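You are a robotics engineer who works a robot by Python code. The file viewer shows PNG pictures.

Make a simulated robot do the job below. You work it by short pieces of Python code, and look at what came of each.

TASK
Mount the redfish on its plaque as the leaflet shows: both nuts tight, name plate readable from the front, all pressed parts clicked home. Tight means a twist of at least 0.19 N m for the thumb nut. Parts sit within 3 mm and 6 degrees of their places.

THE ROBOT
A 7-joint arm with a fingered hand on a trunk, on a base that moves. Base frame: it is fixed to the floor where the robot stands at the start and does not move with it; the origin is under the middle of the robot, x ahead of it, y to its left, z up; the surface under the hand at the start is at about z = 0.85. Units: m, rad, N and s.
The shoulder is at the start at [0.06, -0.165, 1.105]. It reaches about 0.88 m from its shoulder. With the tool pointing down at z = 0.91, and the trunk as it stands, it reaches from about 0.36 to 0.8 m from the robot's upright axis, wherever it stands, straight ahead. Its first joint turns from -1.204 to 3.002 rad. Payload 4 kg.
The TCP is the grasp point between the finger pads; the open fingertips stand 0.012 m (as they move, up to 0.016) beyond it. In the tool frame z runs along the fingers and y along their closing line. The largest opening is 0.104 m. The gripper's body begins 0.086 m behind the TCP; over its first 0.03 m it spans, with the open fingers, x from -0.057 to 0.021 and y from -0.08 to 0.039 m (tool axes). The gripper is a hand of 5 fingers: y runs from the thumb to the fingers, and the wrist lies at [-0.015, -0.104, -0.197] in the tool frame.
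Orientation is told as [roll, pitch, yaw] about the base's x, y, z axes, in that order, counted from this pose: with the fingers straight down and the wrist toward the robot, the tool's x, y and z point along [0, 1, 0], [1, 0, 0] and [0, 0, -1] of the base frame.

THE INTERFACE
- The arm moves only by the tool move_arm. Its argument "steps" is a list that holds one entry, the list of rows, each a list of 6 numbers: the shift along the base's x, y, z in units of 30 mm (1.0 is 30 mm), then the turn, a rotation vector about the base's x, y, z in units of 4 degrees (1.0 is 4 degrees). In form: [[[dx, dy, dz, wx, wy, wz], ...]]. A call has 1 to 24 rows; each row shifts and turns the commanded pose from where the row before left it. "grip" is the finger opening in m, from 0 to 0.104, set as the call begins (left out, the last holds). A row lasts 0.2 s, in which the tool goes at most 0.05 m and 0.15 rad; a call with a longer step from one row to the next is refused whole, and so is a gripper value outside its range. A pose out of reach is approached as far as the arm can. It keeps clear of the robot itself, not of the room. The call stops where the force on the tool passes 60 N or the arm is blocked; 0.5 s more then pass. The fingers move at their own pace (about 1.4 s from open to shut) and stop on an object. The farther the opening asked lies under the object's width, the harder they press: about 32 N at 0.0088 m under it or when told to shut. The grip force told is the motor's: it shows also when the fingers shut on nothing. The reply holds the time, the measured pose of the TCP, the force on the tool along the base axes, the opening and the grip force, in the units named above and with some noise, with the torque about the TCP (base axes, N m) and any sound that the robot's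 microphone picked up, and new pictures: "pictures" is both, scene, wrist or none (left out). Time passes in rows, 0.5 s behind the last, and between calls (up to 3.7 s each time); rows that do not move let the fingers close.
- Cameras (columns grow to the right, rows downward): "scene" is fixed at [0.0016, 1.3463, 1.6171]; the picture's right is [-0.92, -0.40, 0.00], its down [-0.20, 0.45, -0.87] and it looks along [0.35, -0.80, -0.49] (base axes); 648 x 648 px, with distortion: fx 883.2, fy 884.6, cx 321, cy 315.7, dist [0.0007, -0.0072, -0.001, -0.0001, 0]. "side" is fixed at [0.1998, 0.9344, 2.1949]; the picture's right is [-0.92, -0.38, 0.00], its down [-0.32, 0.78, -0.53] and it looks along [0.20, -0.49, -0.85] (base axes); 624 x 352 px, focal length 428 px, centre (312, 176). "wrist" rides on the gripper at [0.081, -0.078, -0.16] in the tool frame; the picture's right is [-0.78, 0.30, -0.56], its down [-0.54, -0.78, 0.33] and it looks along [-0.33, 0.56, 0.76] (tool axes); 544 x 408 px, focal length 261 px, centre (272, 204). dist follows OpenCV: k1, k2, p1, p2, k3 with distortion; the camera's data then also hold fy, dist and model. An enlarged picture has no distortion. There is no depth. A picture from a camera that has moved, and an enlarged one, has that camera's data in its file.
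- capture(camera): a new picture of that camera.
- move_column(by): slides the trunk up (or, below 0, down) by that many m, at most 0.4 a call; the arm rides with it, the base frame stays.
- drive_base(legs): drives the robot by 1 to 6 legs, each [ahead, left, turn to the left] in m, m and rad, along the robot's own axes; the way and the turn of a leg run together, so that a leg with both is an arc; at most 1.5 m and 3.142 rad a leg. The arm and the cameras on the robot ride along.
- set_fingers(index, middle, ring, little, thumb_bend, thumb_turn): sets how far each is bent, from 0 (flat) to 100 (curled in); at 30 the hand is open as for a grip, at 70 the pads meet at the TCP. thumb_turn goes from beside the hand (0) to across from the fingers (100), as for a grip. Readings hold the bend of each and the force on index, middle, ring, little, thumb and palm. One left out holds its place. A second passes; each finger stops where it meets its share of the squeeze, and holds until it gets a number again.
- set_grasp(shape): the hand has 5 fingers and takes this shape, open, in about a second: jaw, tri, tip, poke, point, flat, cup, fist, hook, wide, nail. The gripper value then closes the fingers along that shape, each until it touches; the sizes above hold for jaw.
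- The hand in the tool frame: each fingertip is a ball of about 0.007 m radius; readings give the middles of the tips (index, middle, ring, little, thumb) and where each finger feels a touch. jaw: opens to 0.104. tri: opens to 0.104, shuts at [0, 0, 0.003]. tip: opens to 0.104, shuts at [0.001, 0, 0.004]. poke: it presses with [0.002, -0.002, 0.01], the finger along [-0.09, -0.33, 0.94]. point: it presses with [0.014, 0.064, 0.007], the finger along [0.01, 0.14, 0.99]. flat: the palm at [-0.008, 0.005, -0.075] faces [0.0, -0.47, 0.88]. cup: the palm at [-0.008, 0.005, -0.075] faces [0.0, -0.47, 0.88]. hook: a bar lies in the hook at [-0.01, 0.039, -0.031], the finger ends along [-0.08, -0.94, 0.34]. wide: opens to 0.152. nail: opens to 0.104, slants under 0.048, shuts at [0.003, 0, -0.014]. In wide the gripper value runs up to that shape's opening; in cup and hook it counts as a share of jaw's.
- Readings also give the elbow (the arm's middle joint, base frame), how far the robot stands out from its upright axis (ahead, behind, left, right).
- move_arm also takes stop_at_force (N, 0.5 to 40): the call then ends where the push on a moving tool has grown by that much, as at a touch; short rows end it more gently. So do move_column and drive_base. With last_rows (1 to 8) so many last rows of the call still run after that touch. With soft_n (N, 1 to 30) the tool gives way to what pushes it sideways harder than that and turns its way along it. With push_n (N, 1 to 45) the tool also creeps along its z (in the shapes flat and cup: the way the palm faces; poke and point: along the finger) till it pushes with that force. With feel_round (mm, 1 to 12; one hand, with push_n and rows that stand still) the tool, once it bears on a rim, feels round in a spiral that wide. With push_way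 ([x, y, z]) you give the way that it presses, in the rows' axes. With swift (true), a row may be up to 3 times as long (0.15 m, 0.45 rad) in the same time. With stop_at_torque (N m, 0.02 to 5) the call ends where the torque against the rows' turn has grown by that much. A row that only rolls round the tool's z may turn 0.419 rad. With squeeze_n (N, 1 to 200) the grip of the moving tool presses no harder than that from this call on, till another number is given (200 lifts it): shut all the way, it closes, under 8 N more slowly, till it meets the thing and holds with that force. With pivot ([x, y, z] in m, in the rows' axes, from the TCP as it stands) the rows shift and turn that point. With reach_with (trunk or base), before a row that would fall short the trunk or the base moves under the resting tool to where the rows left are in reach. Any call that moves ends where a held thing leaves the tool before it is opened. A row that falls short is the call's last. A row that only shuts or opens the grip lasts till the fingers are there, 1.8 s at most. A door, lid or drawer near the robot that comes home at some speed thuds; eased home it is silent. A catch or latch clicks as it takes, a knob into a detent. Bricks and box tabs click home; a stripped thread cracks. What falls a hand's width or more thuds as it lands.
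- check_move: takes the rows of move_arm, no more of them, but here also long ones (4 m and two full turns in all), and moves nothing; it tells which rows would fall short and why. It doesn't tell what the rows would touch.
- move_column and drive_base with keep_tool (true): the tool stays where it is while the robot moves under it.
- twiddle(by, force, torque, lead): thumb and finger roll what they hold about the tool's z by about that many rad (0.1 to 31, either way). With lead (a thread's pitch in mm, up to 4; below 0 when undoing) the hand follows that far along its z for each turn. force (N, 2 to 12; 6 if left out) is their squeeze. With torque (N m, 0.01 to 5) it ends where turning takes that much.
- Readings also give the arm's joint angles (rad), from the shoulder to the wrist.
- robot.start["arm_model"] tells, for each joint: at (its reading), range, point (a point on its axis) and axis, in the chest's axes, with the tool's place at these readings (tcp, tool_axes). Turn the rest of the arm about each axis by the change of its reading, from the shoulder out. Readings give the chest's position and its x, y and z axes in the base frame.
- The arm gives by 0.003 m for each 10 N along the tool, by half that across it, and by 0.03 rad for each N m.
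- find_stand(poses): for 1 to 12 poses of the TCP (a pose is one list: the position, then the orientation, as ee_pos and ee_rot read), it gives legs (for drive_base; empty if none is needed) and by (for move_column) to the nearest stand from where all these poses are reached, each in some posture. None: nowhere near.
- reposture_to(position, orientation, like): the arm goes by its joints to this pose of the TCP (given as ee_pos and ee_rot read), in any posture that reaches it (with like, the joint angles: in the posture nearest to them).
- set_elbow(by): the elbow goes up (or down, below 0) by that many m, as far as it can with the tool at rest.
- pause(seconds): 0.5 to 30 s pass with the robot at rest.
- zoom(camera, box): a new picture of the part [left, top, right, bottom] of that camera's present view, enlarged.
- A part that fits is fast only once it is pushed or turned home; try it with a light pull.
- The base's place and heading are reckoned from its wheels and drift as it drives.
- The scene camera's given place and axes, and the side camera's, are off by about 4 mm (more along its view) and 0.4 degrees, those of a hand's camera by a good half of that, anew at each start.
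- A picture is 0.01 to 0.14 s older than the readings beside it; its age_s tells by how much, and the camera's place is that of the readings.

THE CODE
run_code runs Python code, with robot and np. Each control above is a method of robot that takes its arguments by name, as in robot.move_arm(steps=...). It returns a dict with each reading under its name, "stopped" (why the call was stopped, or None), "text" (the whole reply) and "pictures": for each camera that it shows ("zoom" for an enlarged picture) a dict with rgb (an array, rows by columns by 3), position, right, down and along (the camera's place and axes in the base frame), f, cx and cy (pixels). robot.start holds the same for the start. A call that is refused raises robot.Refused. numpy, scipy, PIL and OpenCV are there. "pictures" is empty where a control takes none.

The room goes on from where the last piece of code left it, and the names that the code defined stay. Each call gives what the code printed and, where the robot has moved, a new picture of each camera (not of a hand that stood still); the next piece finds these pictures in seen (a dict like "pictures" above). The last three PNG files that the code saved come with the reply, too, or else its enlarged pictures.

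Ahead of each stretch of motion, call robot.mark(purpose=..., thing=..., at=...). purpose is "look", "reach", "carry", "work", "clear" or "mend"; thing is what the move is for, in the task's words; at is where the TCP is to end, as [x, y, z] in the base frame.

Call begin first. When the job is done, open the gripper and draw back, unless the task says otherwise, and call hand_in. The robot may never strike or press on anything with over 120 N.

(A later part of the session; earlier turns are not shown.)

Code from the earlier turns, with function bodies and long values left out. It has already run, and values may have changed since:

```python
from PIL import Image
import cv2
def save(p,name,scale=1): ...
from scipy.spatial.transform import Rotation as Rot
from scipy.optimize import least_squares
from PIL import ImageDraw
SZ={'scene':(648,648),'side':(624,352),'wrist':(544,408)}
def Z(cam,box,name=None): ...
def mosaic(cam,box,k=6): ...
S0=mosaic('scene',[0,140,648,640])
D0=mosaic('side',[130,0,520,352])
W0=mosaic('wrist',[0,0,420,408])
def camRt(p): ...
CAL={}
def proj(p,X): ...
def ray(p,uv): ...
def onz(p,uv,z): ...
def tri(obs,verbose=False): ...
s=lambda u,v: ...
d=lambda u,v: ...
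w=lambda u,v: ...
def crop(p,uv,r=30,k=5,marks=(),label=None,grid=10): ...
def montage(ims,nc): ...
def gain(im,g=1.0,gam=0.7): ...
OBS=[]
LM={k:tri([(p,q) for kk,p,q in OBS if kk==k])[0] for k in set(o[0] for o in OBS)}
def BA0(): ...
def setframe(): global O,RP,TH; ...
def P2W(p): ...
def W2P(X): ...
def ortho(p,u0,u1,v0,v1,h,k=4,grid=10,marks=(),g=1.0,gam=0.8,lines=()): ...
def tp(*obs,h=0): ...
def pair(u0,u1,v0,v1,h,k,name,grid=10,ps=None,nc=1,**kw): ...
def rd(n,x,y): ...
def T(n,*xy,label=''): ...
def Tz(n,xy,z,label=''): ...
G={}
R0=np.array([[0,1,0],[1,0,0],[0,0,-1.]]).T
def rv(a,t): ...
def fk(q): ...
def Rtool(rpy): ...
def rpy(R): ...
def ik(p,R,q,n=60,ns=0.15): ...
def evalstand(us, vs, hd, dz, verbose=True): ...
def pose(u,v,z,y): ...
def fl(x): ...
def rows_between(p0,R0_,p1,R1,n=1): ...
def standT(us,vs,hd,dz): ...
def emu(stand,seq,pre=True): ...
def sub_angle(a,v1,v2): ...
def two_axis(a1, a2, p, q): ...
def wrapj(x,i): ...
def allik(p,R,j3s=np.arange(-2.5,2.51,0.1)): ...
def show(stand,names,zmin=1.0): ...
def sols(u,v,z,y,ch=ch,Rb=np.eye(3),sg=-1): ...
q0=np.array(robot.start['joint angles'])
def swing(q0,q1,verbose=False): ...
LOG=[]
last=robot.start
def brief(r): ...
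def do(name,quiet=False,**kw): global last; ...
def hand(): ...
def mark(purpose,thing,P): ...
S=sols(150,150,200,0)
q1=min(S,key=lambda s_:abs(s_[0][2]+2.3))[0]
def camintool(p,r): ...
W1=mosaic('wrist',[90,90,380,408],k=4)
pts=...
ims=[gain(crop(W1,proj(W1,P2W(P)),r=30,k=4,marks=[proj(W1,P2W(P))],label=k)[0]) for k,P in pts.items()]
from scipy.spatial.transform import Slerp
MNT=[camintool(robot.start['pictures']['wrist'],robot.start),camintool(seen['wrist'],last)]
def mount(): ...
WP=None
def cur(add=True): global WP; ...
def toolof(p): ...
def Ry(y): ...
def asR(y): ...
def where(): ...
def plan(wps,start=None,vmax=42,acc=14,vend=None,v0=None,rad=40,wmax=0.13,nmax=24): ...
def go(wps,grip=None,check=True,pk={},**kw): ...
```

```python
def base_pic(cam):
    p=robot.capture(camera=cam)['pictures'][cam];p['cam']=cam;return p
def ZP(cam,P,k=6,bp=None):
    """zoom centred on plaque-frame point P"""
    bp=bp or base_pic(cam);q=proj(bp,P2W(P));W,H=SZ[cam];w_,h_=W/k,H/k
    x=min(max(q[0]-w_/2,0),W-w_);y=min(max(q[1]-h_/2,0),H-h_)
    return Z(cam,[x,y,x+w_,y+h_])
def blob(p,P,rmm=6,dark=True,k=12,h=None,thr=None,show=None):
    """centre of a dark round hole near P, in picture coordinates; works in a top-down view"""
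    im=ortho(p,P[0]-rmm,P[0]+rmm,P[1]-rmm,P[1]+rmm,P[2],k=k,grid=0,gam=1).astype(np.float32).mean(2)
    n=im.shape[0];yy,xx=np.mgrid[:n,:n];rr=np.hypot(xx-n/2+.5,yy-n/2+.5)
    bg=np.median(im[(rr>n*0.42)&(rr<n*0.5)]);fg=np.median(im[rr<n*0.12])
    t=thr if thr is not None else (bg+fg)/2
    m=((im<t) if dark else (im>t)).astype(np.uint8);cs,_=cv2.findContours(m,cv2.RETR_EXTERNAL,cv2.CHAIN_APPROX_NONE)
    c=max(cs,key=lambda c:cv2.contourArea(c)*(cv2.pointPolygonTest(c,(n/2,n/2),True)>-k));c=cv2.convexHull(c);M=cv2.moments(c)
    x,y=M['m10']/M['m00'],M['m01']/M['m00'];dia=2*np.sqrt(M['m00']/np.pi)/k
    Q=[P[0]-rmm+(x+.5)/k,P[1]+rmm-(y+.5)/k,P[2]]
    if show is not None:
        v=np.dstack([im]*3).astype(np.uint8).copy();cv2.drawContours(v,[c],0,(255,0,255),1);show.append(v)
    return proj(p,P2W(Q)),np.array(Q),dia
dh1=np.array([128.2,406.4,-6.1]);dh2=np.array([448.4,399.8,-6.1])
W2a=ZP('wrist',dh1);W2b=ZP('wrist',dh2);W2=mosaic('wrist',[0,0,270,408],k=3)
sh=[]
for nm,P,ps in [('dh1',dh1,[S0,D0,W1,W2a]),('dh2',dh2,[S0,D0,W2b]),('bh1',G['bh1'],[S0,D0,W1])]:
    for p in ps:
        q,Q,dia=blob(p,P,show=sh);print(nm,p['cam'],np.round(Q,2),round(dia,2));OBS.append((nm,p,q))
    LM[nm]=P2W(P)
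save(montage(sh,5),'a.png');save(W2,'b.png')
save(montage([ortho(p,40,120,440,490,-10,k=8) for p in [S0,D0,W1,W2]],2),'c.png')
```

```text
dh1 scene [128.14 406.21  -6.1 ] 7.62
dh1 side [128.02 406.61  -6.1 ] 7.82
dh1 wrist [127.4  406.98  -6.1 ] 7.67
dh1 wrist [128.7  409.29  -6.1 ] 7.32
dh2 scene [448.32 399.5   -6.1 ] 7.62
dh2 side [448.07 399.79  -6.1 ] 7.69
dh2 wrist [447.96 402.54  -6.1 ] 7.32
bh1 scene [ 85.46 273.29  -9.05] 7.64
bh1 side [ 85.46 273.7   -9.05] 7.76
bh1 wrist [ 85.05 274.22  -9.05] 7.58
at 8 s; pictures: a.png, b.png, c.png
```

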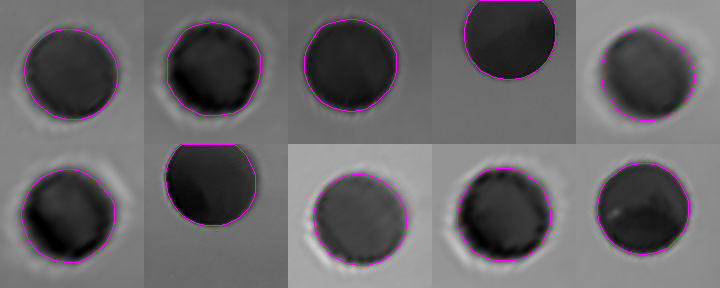

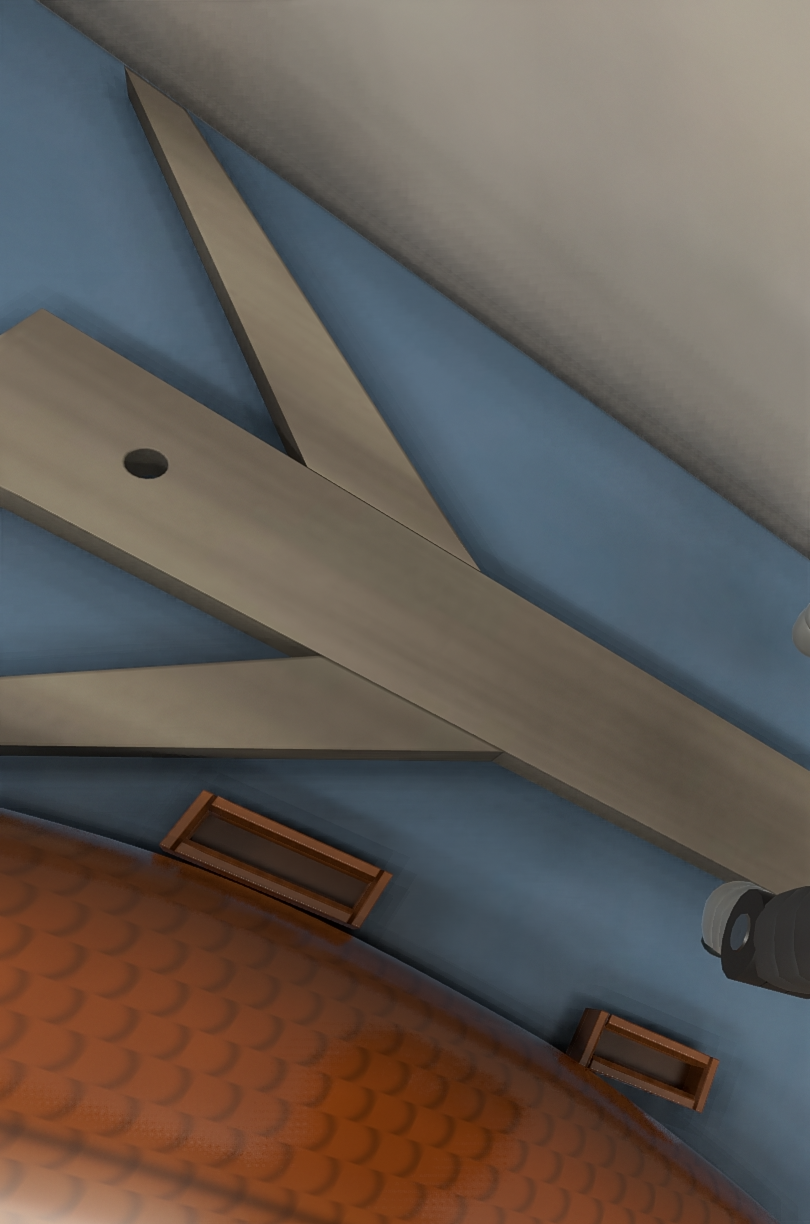

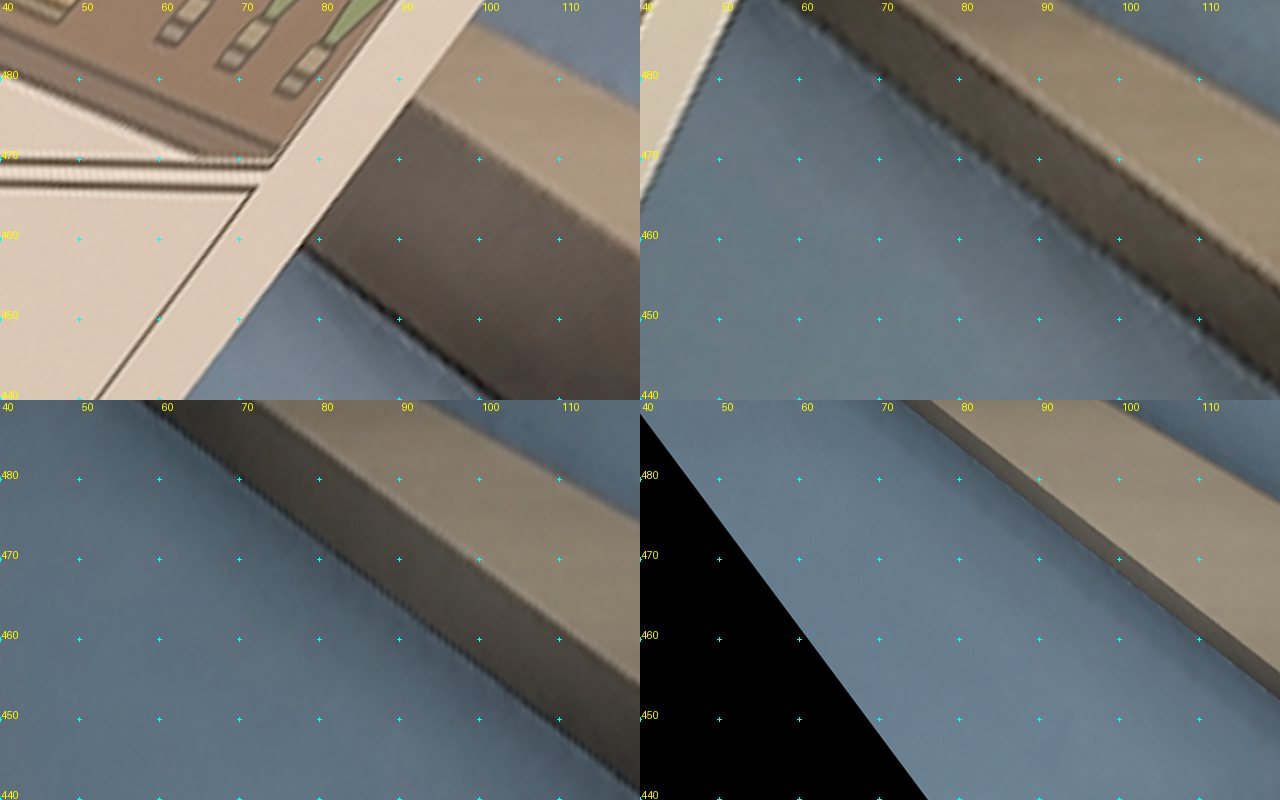

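```python
OBS=[o for o in OBS if o[0] not in('dh1','dh2','bh1')]
def blob2(p,P,**kw):
    sh_=kw.pop('show',None)
    q,Q,dia=blob(p,P,**kw);q,Q,dia=blob(p,Q,show=sh_,**kw);return q,Q,dia
for nm,P,ps in [('dh1',dh1,[S0,D0,W1,W2a]),('dh2',dh2,[S0,D0,W2b]),('bh1',G['bh1'],[S0,D0,W1])]:
    for p in ps: OBS.append((nm,p,blob2(p,P)[0]))
def addo(nm,p,q): 
    OBS.append((nm,p,np.array(q,float)))
extra={'dwFL':([92.0,427.0,-6.1],[S0,D0,W1,W2]),'dwNL':([91.05,387.2,-6.1],[S0,D0,W1]),'tongue':([60.3,252.7,-16.3],[S0,D0,W1]),'TR2':(W2P(LM['TR2']),[W1]),
'D1b':([221.3,348.8,-8],[D0,W1,W2]),'D2b':([317.8,337.8,-8],[D0,W1,W2]),'boss':([67.7,260.6,-9],[S0,D0,W1]),'lat':([129.4,293.5,28.1],[S0,D0,W1])}
ims=[];CE=[]
for nm,(P,ps) in extra.items():
    for p in ps:
        q=proj(p,P2W(P));im,(u0,v0,k)=crop(p,q,r=20,k=5,label=nm+' '+p['cam']);ims.append(gain(im));CE.append((nm,p,u0,v0,k,P))
save(montage(ims,6),'a.png')
```

```text
Traceback (most recent call last):
  File "code27", line 7, in <module>
    for p in ps: OBS.append((nm,p,blob2(p,P)[0]))
                                  ~~~~~^^^^^
  File "code27", line 5, in blob2
    q,Q,dia=blob(p,P,**kw);q,Q,dia=blob(p,Q,show=sh_,**kw);return q,Q,dia
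                                   ~~~~^^^^^^^^^^^^^^^^^^^
  File "code26", line 13, in blob
    bg=np.median(im[(rr>n*0.42)&(rr<n*0.5)]);fg=np.median(im[rr<n*0.12])
                 ~~^^^^^^^^^^^^^^^^^^^^^^^^
IndexError: boolean index did not match indexed array along axis 1; size of axis is 143 but size of corresponding boolean axis is 144
at 8 s; pictures: none, as the robot has not moved
```

```python
_ortho=ortho
def ortho(p,u0,u1,v0,v1,h,**kw): return _ortho(p,u0,u1+1e-6,v0-1e-6,v1,h,**kw)
OBS=[o for o in OBS if o[0] not in('dh1','dh2','bh1')]
for nm,P,ps in [('dh1',dh1,[S0,D0,W1,W2a]),('dh2',dh2,[S0,D0,W2b]),('bh1',G['bh1'],[S0,D0,W1])]:
    for p in ps: OBS.append((nm,p,blob2(p,P)[0]))
extra={'dwFL':([92.0,427.0,-6.1],[S0,D0,W1,W2]),'dwNL':([91.05,387.2,-6.1],[S0,D0,W1]),'tongue':([60.3,252.7,-16.3],[S0,D0,W1]),'TR2':(W2P(LM['TR2']),[W1]),
'D1b':([221.3,348.8,-8],[D0,W1,W2]),'D2b':([317.8,337.8,-8],[D0,W1,W2]),'boss':([67.7,260.6,-9],[S0,D0,W1]),'lat':([129.4,293.5,28.1],[S0,D0,W1])}
ims=[];CE=[]
for nm,(P,ps) in extra.items():
    for p in ps:
        q=proj(p,P2W(P));im,(u0,v0,k)=crop(p,q,r=20,k=5,label=nm+' '+p['cam']);ims.append(gain(im));CE.append((nm,p,u0,v0,k,P))
save(montage(ims,6),'a.png')
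```

```text
at 8 s; pictures: a.png
```

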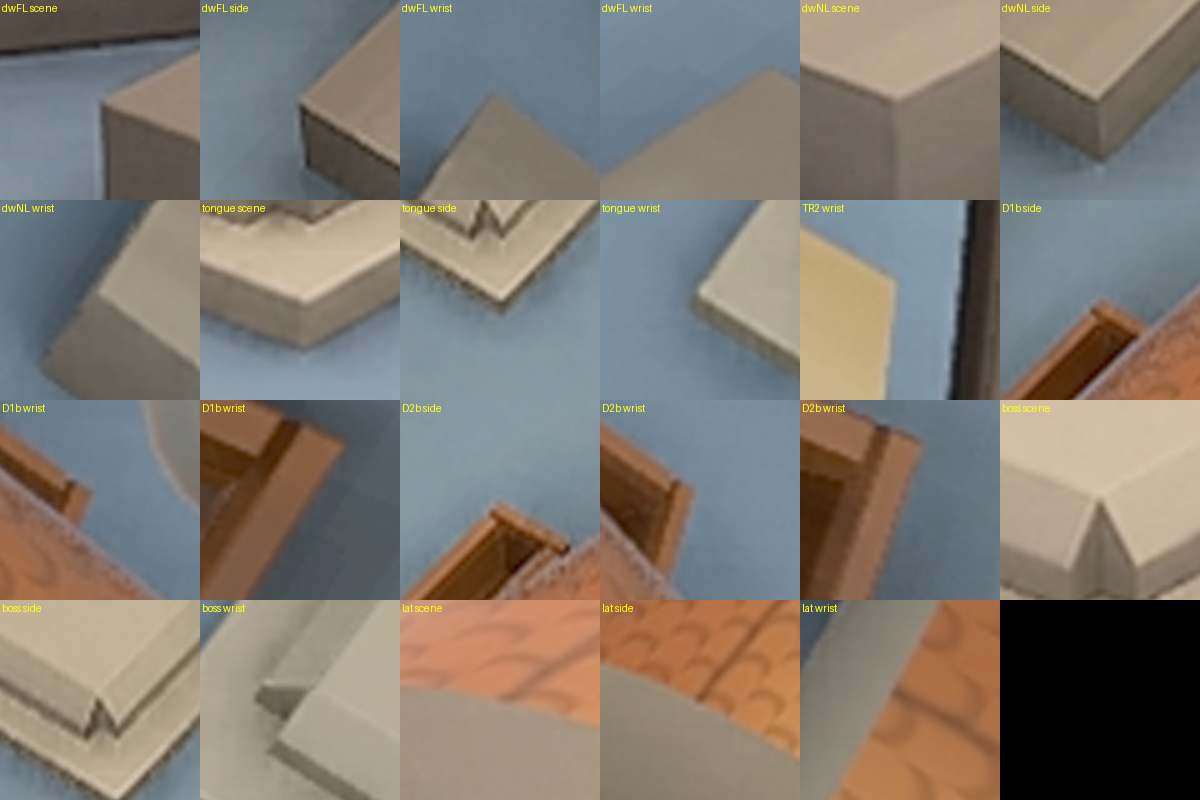

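```python
px=[(101,104),(300,100),(495,91),(771,66),(897,101),(1099,101),(98,293),(303,302),(502,298),(696,294),(896,280),(1101,299),(92,492),(345,444),(499,501),(695,491),(922,441),(1099,497),(99,696),(311,685),(500,699),(698,701),(894,689)]
for (nm,p,u0,v0,k,P),(x,y) in zip(CE,px):
    OBS.append((nm,p,np.array([u0+(x%200)/k,v0+(y%200)/k])))
    if nm not in LM: LM[nm]=P2W(P)
def pid(p): return tuple(np.round(p['position'],4))
def BA(spos=0.00015,srot=0.0003,verbose=True):
    names=sorted(LM); cams=['scene','side','wrist']
    views=sorted(set(pid(p) for k,p,q in OBS if p['cam']=='wrist'));nv=len(views)
    x0=np.concatenate([np.concatenate([CAL[c] for c in cams]),np.zeros(6*nv)]+[LM[n] for n in names]);o=18+6*nv
    def f(x):
        P={n:x[o+3*i:o+3+3*i] for i,n in enumerate(names)};r=[]
        for i,c in enumerate(cams): CAL[c]=x[6*i:6*i+6]
        for k,p,q in OBS:
            if p['cam']=='wrist': j=views.index(pid(p));CAL['wrist']=x[12:18]+x[18+6*j:24+6*j]
            r+=list((proj(p,P[k])-q)/0.4)
        CAL['wrist']=x[12:18]
        for c,sp,sr in [('scene',[.004,.004,.008],.007),('side',[.004,.004,.008],.007),('wrist',[.0024,.0024,.004],.004)]:
            r+=list(CAL[c][:3]/sp)+list(CAL[c][3:]/sr)
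        r+=list((x[18:o].reshape(-1,6)/([spos]*3+[srot]*3)).ravel())
        for grp in [['A','B','C','D','h1','h2','g1','g2','g3'],['TL1','TL2','TR1','TR2'],['st1','st2'],['dh1','dh2','dwFL','dwNL'],['D1b','D2b']]:
            zs=np.array([P[g][2] for g in grp]); r+=list((zs-zs.mean())/0.00015)
        r+=list((P['A']+P['C']-P['B']-P['D'])[:2]/0.0003); r.append(np.dot(P['A']-P['B'],P['C']-P['B'])/0.6/0.0003)
        return np.array(r)
    s_=least_squares(f,x0,x_scale=0.001); r=f(s_.x)
    for i,n in enumerate(names): LM[n]=s_.x[o+3*i:o+3+3*i]
    print('rms px',np.sqrt(np.mean((r[:2*len(OBS)]*0.4)**2)),'cost',s_.cost)
    for (k,p,q),e in zip(OBS,r[:2*len(OBS)].reshape(-1,2)*0.4):
        if np.abs(e).max()>0.9: print(k,p['cam'],e)
    cov=np.linalg.inv(s_.jac.T@s_.jac);sd=np.sqrt(np.diag(cov))
    for i,c in enumerate(cams): print(c,CAL[c][:3]*1000,np.degrees(CAL[c][3:]),'sd',sd[6*i:6*i+3]*1000,np.degrees(sd[6*i+3:6*i+6]))
    print('views',np.round(s_.x[18:o].reshape(-1,6)*1000,2));print('sd st1',sd[o+3*names.index('st1'):][:3]*1000)
    setframe()
BA()
print(O,np.degrees(TH))
for k in sorted(LM): print(k,np.round(W2P(LM[k]),2))
```

```text
rms px 0.2012730507560654 cost 26.703898883892624
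scene [-3.6142  0.2227 -9.266 ] [-0.2853  0.2086  0.377 ] sd [1.9799 2.1018 2.8074] [0.0252 0.0396 0.0384]
side [ 1.2525  0.3964 -3.2283] [-0.0742  0.1134 -0.0494] sd [2.0723 2.1006 2.96  ] [0.0624 0.0605 0.0593]
wrist [-1.0046 -2.4387  1.2308] [-0.0436 -0.0928  0.0084] sd [1.6933 1.6612 2.517 ] [0.0353 0.047  0.0622]
views [[-0.04  0.01 -0.06  0.05  0.18  0.19]
 [ 0.22 -0.14  0.1  -0.1  -0.4  -0.32]
 [-0.18  0.12 -0.03  0.04  0.21  0.13]]
sd st1 [1.687 1.759 2.509]
[0.3818 0.1549 0.868 ] -13.399803065042727
A [-285.47  140.08   -0.01]
B [-285.39 -140.08   -0.02]
C [ 285.45 -140.11   -0.  ]
D [285.41 140.11   0.03]
D1b [222.24 350.16  -7.97]
D2b [319.23 339.17  -7.95]
TL1 [-302.57  205.22   -6.03]
TL2 [-315.1  -134.81   -6.21]
TR1 [315.16 188.35  -6.14]
TR2 [511.54 183.74  -6.12]
bh1 [ 85.86 274.66  -9.  ]
boss [ 68.44 262.16  -8.85]
dh1 [128.76 408.4   -6.07]
dh2 [450.31 401.56  -6.06]
dwFL [ 92.36 429.07  -6.1 ]
dwNL [ 91.37 389.08  -6.11]
g1 [ 125.09 -112.19   -0.07]
g2 [ 180.04 -112.21   -0.04]
g3 [ 235.31 -112.25   -0.07]
h1 [-240.47 -100.16   -0.04]
h2 [-185.44 -112.19   -0.07]
lat [129.36 294.41  28.66]
st1 [-178.37   20.1    52.42]
st2 [143.3   20.23  52.4 ]
tongue [ 60.48 253.46 -16.11]
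at 8 s; pictures: none, as the robot has not moved
```

```python
def tipsW(r=None,pose=None):
    r=r or last;p,R=pose or cur();return p+np.array(r['fingertips'])@R.T
def sphere_outline(p,C,rad):
    R,t=camRt(p);d=C-t;L=np.linalg.norm(d);d/=L;a=np.cross(d,[0.3,0.5,0.8]);a/=np.linalg.norm(a);b=np.cross(d,a)
    th=np.linspace(0,2*np.pi,40);s_=rad/L
    return proj(p,t+L*(np.sqrt(1-s_*s_)*d+s_*(np.cos(th)[:,None]*a+np.sin(th)[:,None]*b)))
def overlay(p,curves,k=1,col=(0,255,255),g=1.2,dots=True):
    im=Image.fromarray(gain(p['rgb'],g,0.75)).resize((int(p['rgb'].shape[1]*k),int(p['rgb'].shape[0]*k)),Image.BICUBIC);dr=ImageDraw.Draw(im)
    for c in curves:
        c=np.asarray(c)*k-0.5
        if dots:
            for x,y in c: dr.point([x,y],fill=col);dr.point([x+1,y],fill=col)
        else: dr.line([tuple(x) for x in c],fill=col)
    return np.array(im)
ps_=cur();tw=tipsW(pose=ps_)
Fs=ZP('scene',W2P(ps_[0]),k=8);Fd=ZP('side',W2P(ps_[0]),k=8);Fw1=ZP('wrist',W2P(tw[1]),k=5);Fw2=ZP('wrist',W2P(tw[4]),k=5)
save(montage([overlay(p,[sphere_outline(p,c,0.007) for c in tw],k=1.2) for p in [Fw1,Fw2]],2),'a.png')
save(montage([overlay(p,[sphere_outline(p,c,0.007) for c in tw],k=1.1) for p in [Fs,Fd]],2),'b.png')
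where()
```

```text
tool [287.12 399.98  47.19] yaw,tiltU,tiltV [-1.23  0.07 -0.23]
at 8 s; pictures: a.png, b.png
```

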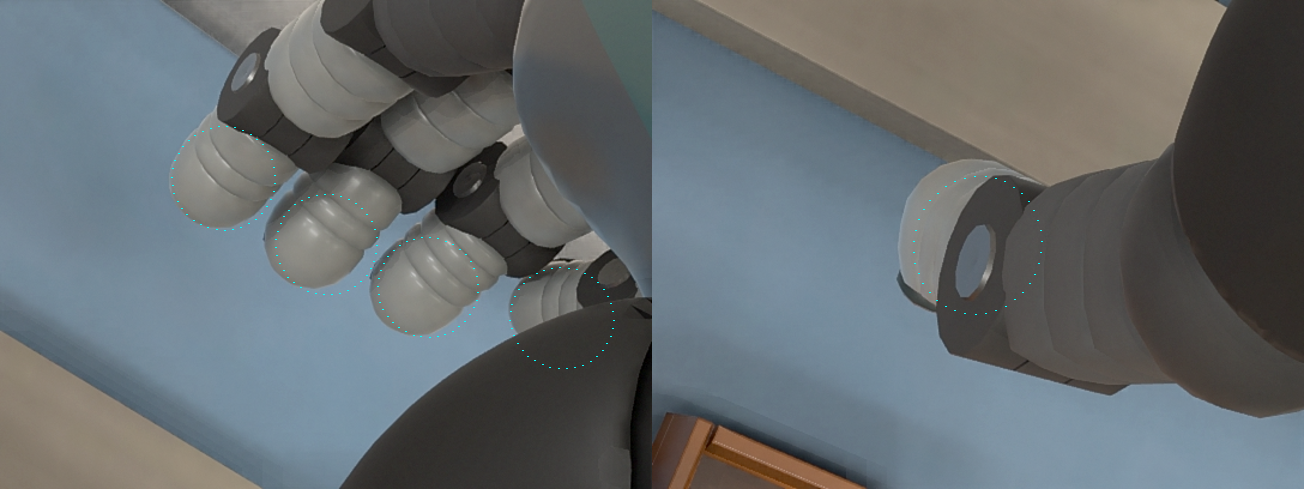

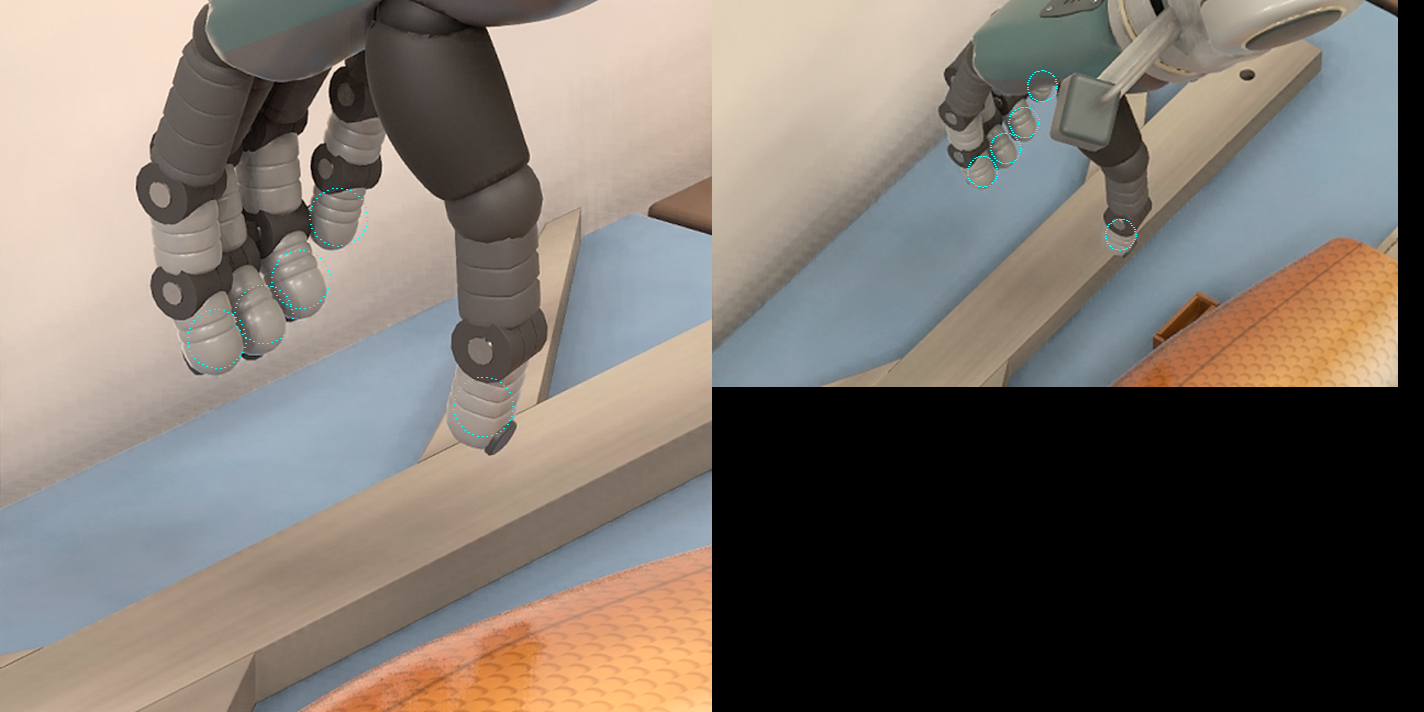

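```python
FIX=[(Fw1,tw[0],np.array([220,176])/1.2),(Fw1,tw[1],np.array([317,238])/1.2),(Fw1,tw[2],np.array([421,284])/1.2),(Fw2,tw[4],np.array([968-652,231])/1.2),
(Fs,tw[0],np.array([215,345])/1.1),(Fs,tw[1],np.array([258,324])/1.1),(Fs,tw[2],np.array([298,290])/1.1),(Fs,tw[4],np.array([478,417])/1.1),(Fs,tw[3],np.array([336,220])/1.1)]
GROUPS=[['A','B','C','D','h1','h2','g1','g2','g3'],['TL1','TL2','TR1','TR2'],['st1','st2'],['dh1','dh2','dwFL','dwNL'],['D1b','D2b']]
def BA(spos=0.00015,srot=0.0003,verbose=True):
    names=sorted(LM); cams=['scene','side','wrist']
    views=sorted(set(pid(p) for k,p,q in OBS if p['cam']=='wrist'));nv=len(views)
    x0=np.concatenate([np.concatenate([CAL[c] for c in cams]),np.zeros(6*nv)]+[LM[n] for n in names]);o=18+6*nv
    def f(x):
        P={n:x[o+3*i:o+3+3*i] for i,n in enumerate(names)};r=[]
        for i,c in enumerate(cams): CAL[c]=x[6*i:6*i+6]
        for k,p,q in OBS:
            if p['cam']=='wrist': j=views.index(pid(p));CAL['wrist']=x[12:18]+x[18+6*j:24+6*j]
            r+=list((proj(p,P[k])-q)/0.4)
        CAL['wrist']=x[12:18]
        for p,X,q in FIX: r+=list((proj(p,X)-q)/p['f']*np.linalg.norm(X-p['position'])/0.0008)
        for c,sp,sr in [('scene',[.004,.004,.008],.007),('side',[.004,.004,.008],.007),('wrist',[.0024,.0024,.004],.004)]:
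            r+=list(CAL[c][:3]/sp)+list(CAL[c][3:]/sr)
        r+=list((x[18:o].reshape(-1,6)/([spos]*3+[srot]*3)).ravel())
        for grp in GROUPS:
            zs=np.array([P[g][2] for g in grp]); r+=list((zs-zs.mean())/0.00015)
        r+=list((P['A']+P['C']-P['B']-P['D'])[:2]/0.0003); r.append(np.dot(P['A']-P['B'],P['C']-P['B'])/0.6/0.0003)
        return np.array(r)
    s_=least_squares(f,x0,x_scale=0.001); r=f(s_.x)
    for i,n in enumerate(names): LM[n]=s_.x[o+3*i:o+3+3*i]
    print('rms px',np.sqrt(np.mean((r[:2*len(OBS)]*0.4)**2)),'cost',s_.cost)
    for (k,p,q),e in zip(OBS,r[:2*len(OBS)].reshape(-1,2)*0.4):
        if np.abs(e).max()>0.9: print(k,p['cam'],e)
    cov=np.linalg.inv(s_.jac.T@s_.jac);sd=np.sqrt(np.diag(cov))
    for i,c in enumerate(cams): print(c,CAL[c][:3]*1000,np.degrees(CAL[c][3:]),'sd',sd[6*i:6*i+3]*1000,np.degrees(sd[6*i+3:6*i+6]))
    print('views',np.round(s_.x[18:o].reshape(-1,6)*1000,2));print('sd st1',sd[o+3*names.index('st1'):][:3]*1000)
    setframe()
BA();print(O,np.degrees(TH));where()
for k in ['A','C','st1','st2','dh1','dh2']: print(k,np.round(W2P(LM[k]),2))
```

```text
rms px 0.2022430867941345 cost 30.533112507023375
scene [ -2.1716  -1.3521 -10.3425] [-0.2842  0.2203  0.3864] sd [1.0627 0.8157 1.5313] [0.0239 0.0298 0.0366]
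side [ 2.3391 -0.4661 -4.8226] [-0.0695  0.1112 -0.0312] sd [1.6151 1.66   1.5175] [0.0571 0.0568 0.054 ]
wrist [-0.0243 -2.0372 -0.8208] [-0.0511 -0.0834  0.0199] sd [0.4077 0.3235 0.8856] [0.0306 0.0449 0.0588]
views [[-0.06  0.01 -0.06  0.04  0.21  0.19]
 [ 0.24 -0.14  0.11 -0.09 -0.44 -0.31]
 [-0.18  0.1  -0.05  0.03  0.22  0.13]]
sd st1 [0.6293 0.689  0.6226]
[0.3806 0.1548 0.87  ] -13.384387551845188
tool [286.83 401.02  45.18] yaw,tiltU,tiltV [-1.24  0.07 -0.23]
A [-285.43  140.05   -0.01]
C [ 285.42 -140.08    0.  ]
st1 [-178.34   20.11   52.4 ]
st2 [143.28  20.23  52.38]
dh1 [128.69 408.28  -6.05]
dh2 [450.16 401.44  -6.04]
at 8 s; pictures: none, as the robot has not moved
```

```python
r=go([(281,405.1,-7.4,-1.22)],pk=dict(vmax=20,acc=8))
Z0=[0.0]*6
r=do('move_arm',steps=[[Z0]],grip=0.0,squeeze_n=28);hand();where()
```

```text
5 rows
t=9.5 P=[281.3 404.6  -7.8] rot=[-0.23 -0.06 -1.28] F=[0.5, 1.0, 0.3] M=[0.01, 0.0, 0.0] w=61.1 ff=0.2 stop=None
   > joints allow a turn about the tool's z of: [1.396, -1.571]
tool [280.81 404.01  -7.4 ] yaw,tiltU,tiltV [-1.25 -0.02 -0.18]
t=11.4 P=[281.  404.   -8.4] rot=[-0.11 -0.06 -1.23] F=[-0.2, -0.1, -0.6] M=[0.0, 0.0, 0.07] w=31.1 ff=28.0 stop=None
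   > mean force: [0.16, -0.01, 0.11]
   > touch: [[0.0049, 0.0203, 0.0045], [-0.011, 0.0196, 0.0043], [-0.0275, 0.018, 0.0002], -, [0.0013, -0.0205, 0.0027]]
   > joints allow a turn about the tool's z of: [1.396, -1.571]
bend [57.0, 58.0, 58.0, 62.0, 56.0, 100.0] forces [14.1, 7.4, 3.5, 0.1, 24.9, 0.1] 
tips [[4.4, 24.5, 4.0], [-13.1, 23.4, 3.4], [-27.8, 22.8, -0.7], [-42.4, 21.2, -11.5], [1.1, -25.0, 3.2]] 
q [1.812, 0.632, -2.122, 1.337, 1.232, -0.88, 1.178] elbow [0.3376, -0.3497, 1.1649] chest [0.004, -0.0015, 1.1051]
tool [280.37 403.98  -7.65] yaw,tiltU,tiltV [-1.17 -0.01 -0.14]
at 11 s; pictures: scene, wrist, side
```

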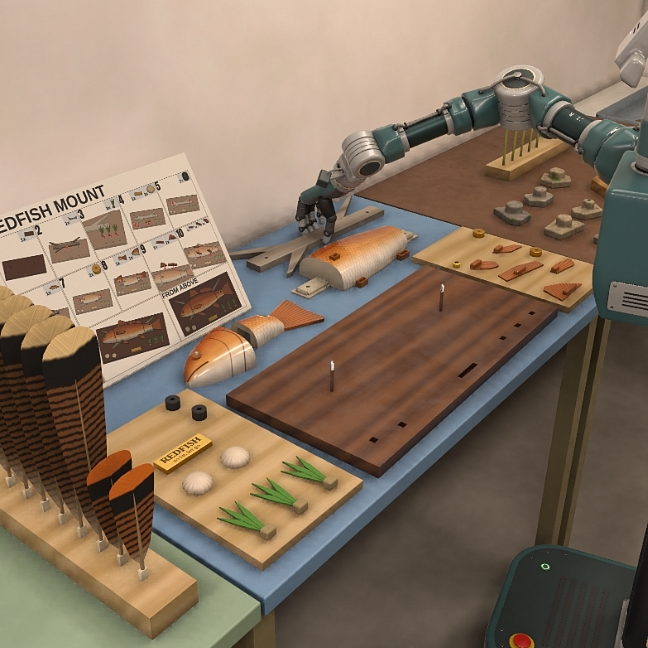

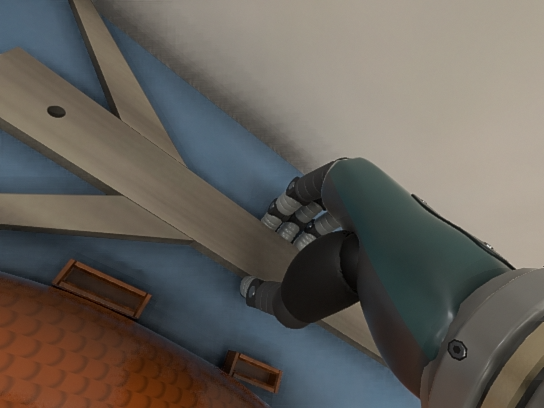

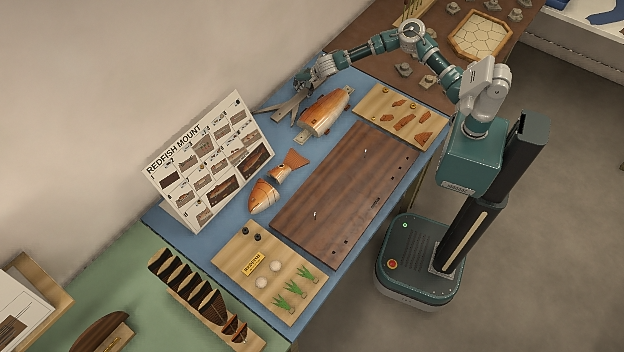

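```python
def findhole(P,cams=('scene','side'),rs=20,k=6,show=None,dia=7.6,keep=None):
    """search a dark round hole within rs mm of P (plaque frame) and triangulate it"""
    obs=[];bps={c:base_pic(c) for c in cams}
    for c in cams:
        p=ZP(c,P,k=k,bp=bps[c]);kk=4
        im=ortho(p,P[0]-rs-8,P[0]+rs+8,P[1]-rs-8,P[1]+rs+8,P[2],k=kk,grid=0,gam=1).astype(np.float32).mean(2)
        n=int(dia*kk*1.7)//2*2+1;yy,xx=np.mgrid[:n,:n];t=(np.hypot(xx-n//2,yy-n//2)>dia*kk/2).astype(np.float32)
        m=cv2.matchTemplate(im,t,cv2.TM_CCOEFF_NORMED);_,sc,_,loc=cv2.minMaxLoc(m)
        Q=np.array([P[0]-rs-8+(loc[0]+n/2)/kk,P[1]+rs+8-(loc[1]+n/2)/kk,P[2]])
        q,Q,d_=blob2(p,Q,show=show,rmm=dia*0.8);print('  ',c,'score %.2f dia %.1f'%(sc,d_),np.round(Q,2))
        if sc>0.6: obs.append((p,q))
    if keep is not None: keep.extend(obs)
    if len(obs)<2: return W2P(onz(obs[0][0],obs[0][1],O[2]+P[2]/1000))
    X,e=tri(obs);print('  ->',np.round(W2P(X),2),e);return W2P(X)
sh=[]
a=findhole(W2P(LM['dh1']),cams=('scene','side','wrist'),show=sh);b=findhole(W2P(LM['dh2']),show=sh)
print(np.degrees(np.arctan2(*(b-a)[[1,0]])),np.linalg.norm(b-a))
save(montage(sh,5),'a.png');save(ZP('scene',[280,404,0],k=4),'b.png')
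```

```text
scene score 0.95 dia 7.7 [129.09 415.11  -6.05]
   side score 0.94 dia 7.8 [128.77 415.15  -6.05]
   wrist score 0.95 dia 7.7 [127.86 414.36  -6.05]
  -> [128.14 414.32  -5.36] [0.1, 0.38, 0.29]
   scene score 0.94 dia 7.7 [449.68 392.19  -6.04]
   side score 0.34 dia 6.8 [436.96 409.28  -6.04]
-3.9372625043059193 322.3005209785864
at 11 s; pictures: a.png, b.png
```

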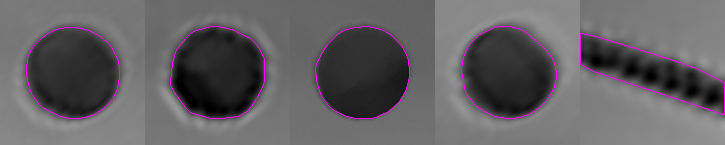

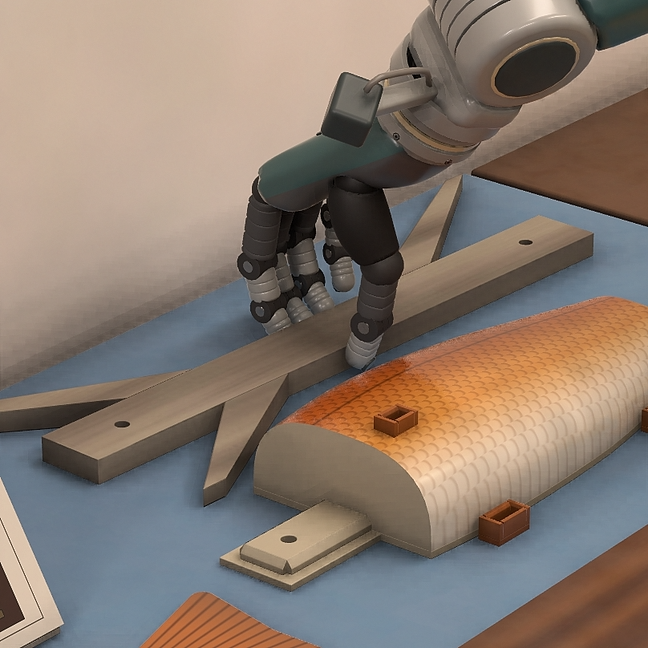

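```python
for nm,o in dict(leafTR=[s(387,27),d(350,294)],leafBR=[s(528,353),d(480,510)],feaA=[s(148,425),d(268,990)],feaB=[s(277,710),d(363,1097)],feaC=[s(230,680),d(328,1070)],rack=[s(320,1005),d(452,1135)]).items():
    X,e=tri(o);print(nm,np.round(W2P(X)),e)
print('leafTL',W2P(onz(D0,np.array([40,564])/0.55,tri([s(387,27),d(350,294)])[0][2])),'leafBL',W2P(onz(D0,np.array([219,773])/0.55,0.85)))
mark('carry','driftwood',(-25.7,20.6,12.5))
r=go([(280,400,85,-1.2),(245,215,90,0),(-25.7,20.6,85,2.85),(-25.7,20.6,73,2.85)],pk=dict(rad=[45,120,10],vmax=38));hand()
```

```text
leafTR [-31. 460. 246.] [0.02, 0.02]
leafBR [-36. 309. -15.] [0.51, 0.51]
feaA [-622.   16.  296.] [3.35, 3.35]
feaB [-626.  -57.  160.] [1.1, 1.1]
feaC [-627.  -21.  162.] [0.33, 0.33]
rack [-606.  -76.  -46.] [25.87, 25.87]
leafTL [-449.8703  468.6289  245.5599] leafBL [-453.4189  324.0099  -20.02  ]
19 rows
t=16.3 P=[-25.5  20.   72.7] rot=[0.06 0.17 2.78] F=[0.3, 0.0, -1.6] M=[-0.02, 0.0, -0.01] w=30.5 ff=28.2 stop=None
   > touch: [[0.0063, 0.0201, 0.004], [-0.0109, 0.0192, 0.0039], [-0.0276, 0.0188, 0.0005], -, [0.0001, -0.0212, 0.0027]]
   > joints allow a turn about the tool's z of: [1.396, -4.538]
tool [-26.43  21.2   73.53] yaw,tiltU,tiltV [ 2.69 -0.12  0.07]
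bend [57.0, 58.0, 58.0, 62.0, 55.0, 100.0] forces [14.0, 9.0, 3.9, 0.1, 26.9, 0.0] 
tips [[6.7, 23.9, 4.1], [-10.5, 22.7, 4.0], [-27.7, 23.2, -0.3], [-42.4, 21.2, -11.5], [-0.3, -25.1, 3.2]] 
q [1.965, -0.077, -1.747, 1.885, 1.337, -1.6, 2.142] elbow [0.3746, -0.1192, 1.2298] chest [0.002, -0.0007, 1.1049]
at 16 s; pictures: scene, wrist, side
```

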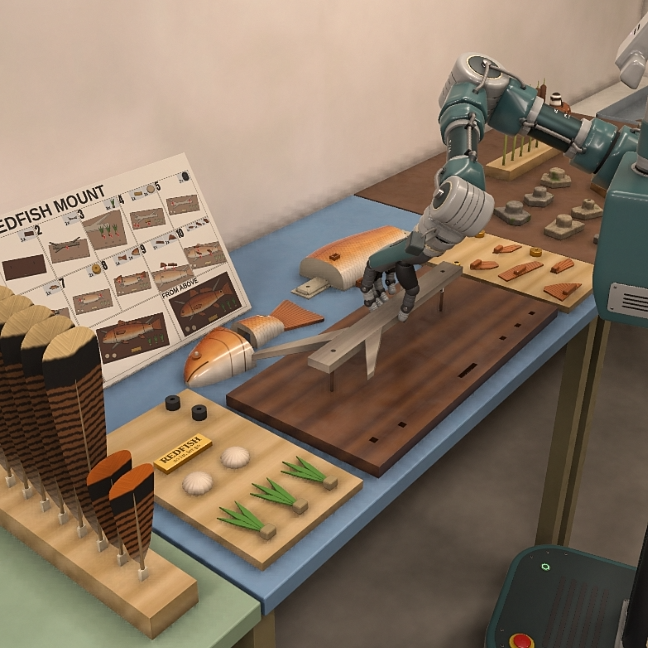

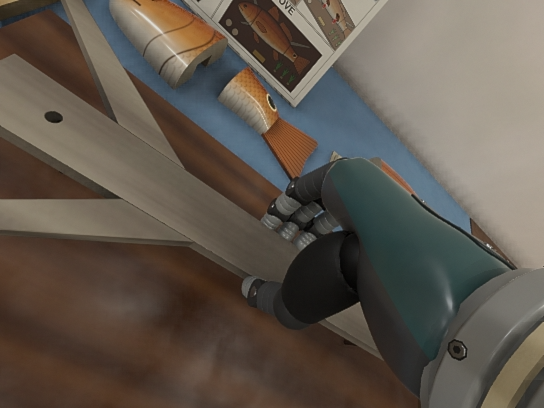

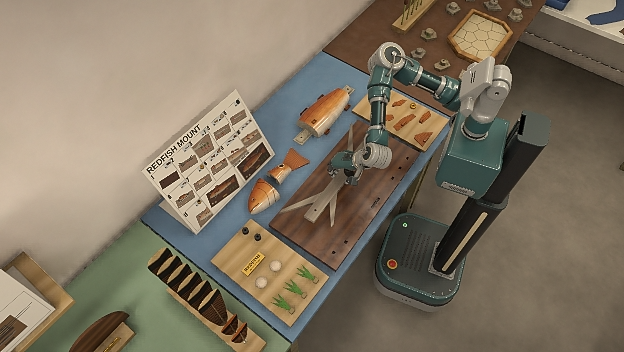

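```python
sh=[];ka=[];kb=[]
a=findhole(np.array([-178.3,20.1,75]),cams=('scene','side','wrist'),show=sh,keep=ka);b=findhole(np.array([143.3,20.2,75]),show=sh,keep=kb)
print(np.degrees(np.arctan2(*(b-a)[[1,0]])),np.linalg.norm(b-a))
save(montage(sh,5),'a.png');save(montage([ZP('scene',[-178,20,60],k=6)['rgb'],ZP('scene',[143,20,60],k=6)['rgb']],2),'b.png')
```

```text
scene score 0.95 dia 7.8 [-182.33   15.35   75.  ]
   side score 0.94 dia 7.7 [-179.76   17.43   75.  ]
   wrist score 0.96 dia 7.6 [-178.42   18.33   75.  ]
  -> [-178.99   18.35   72.89] [0.67, 0.31, 0.93]
   scene score 0.95 dia 7.8 [147.05  24.09  75.  ]
   side score 0.48 dia 11.2 [156.53  27.24  75.  ]
1.008579385253642 326.1063004796262
at 16 s; pictures: a.png, b.png
```

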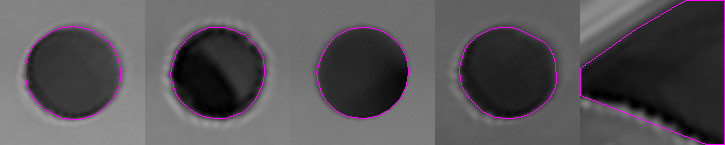

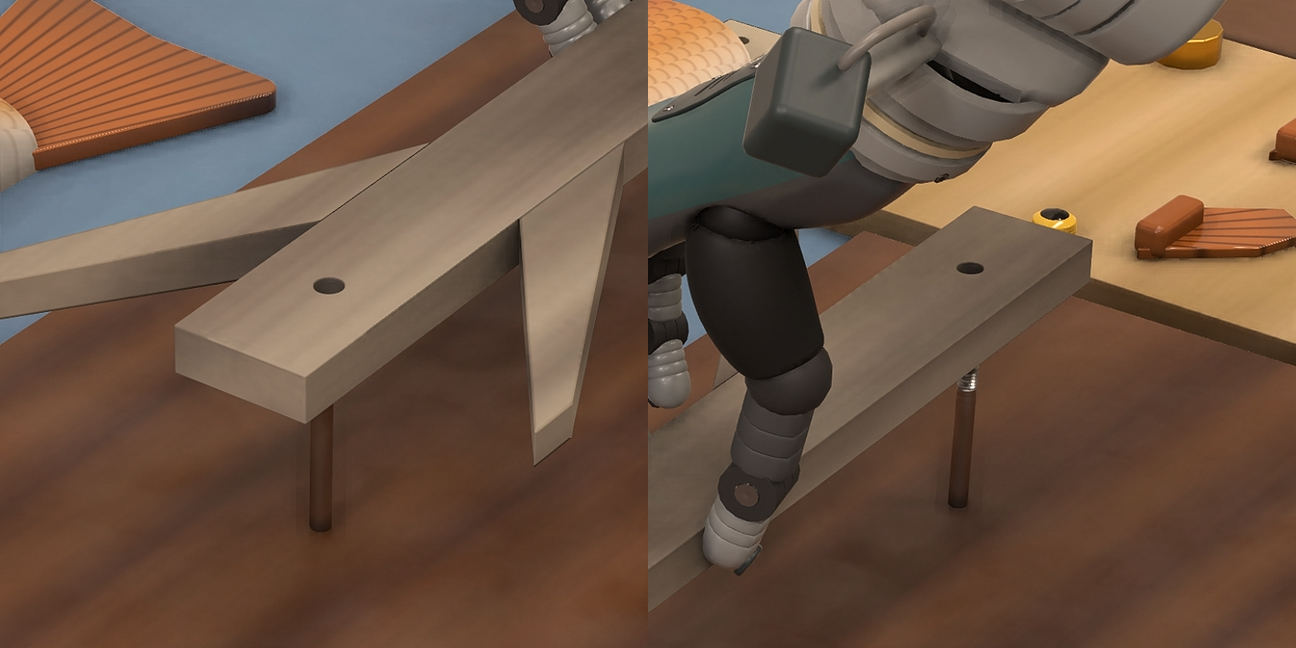

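```python
W3=mosaic('wrist',[100,0,400,170],k=4)
extra={'leafBR':([-36,309,-15],[S0,D0,W0,W1,W3]),'pin':([-247.5,237.6,20.1],[S0,D0,W0,W3]),'hcorner':([-173.6,176.7,-20],[S0,D0,W0,W3]),'tcorner':([-130.9,212.3,-20],[S0,D0,W0,W3]),'tped':([-57.6,214.2,-20],[S0,D0,W0,W3]),'tongueF':([61.7,297.6,-16.1],[S0,D0,W1,W3])}
ims=[];CE=[]
for nm,(P,ps) in extra.items():
    for p in ps:
        q=proj(p,P2W(P));im,(u0,v0,k)=crop(p,q,r=20,k=5,label=nm+' '+p['cam'],marks=[q]);ims.append(gain(im));CE.append((nm,p,u0,v0,k,P))
save(montage(ims,6),'a.png');save(W3,'b.png')
```

```text
at 16 s; pictures: a.png, b.png
```

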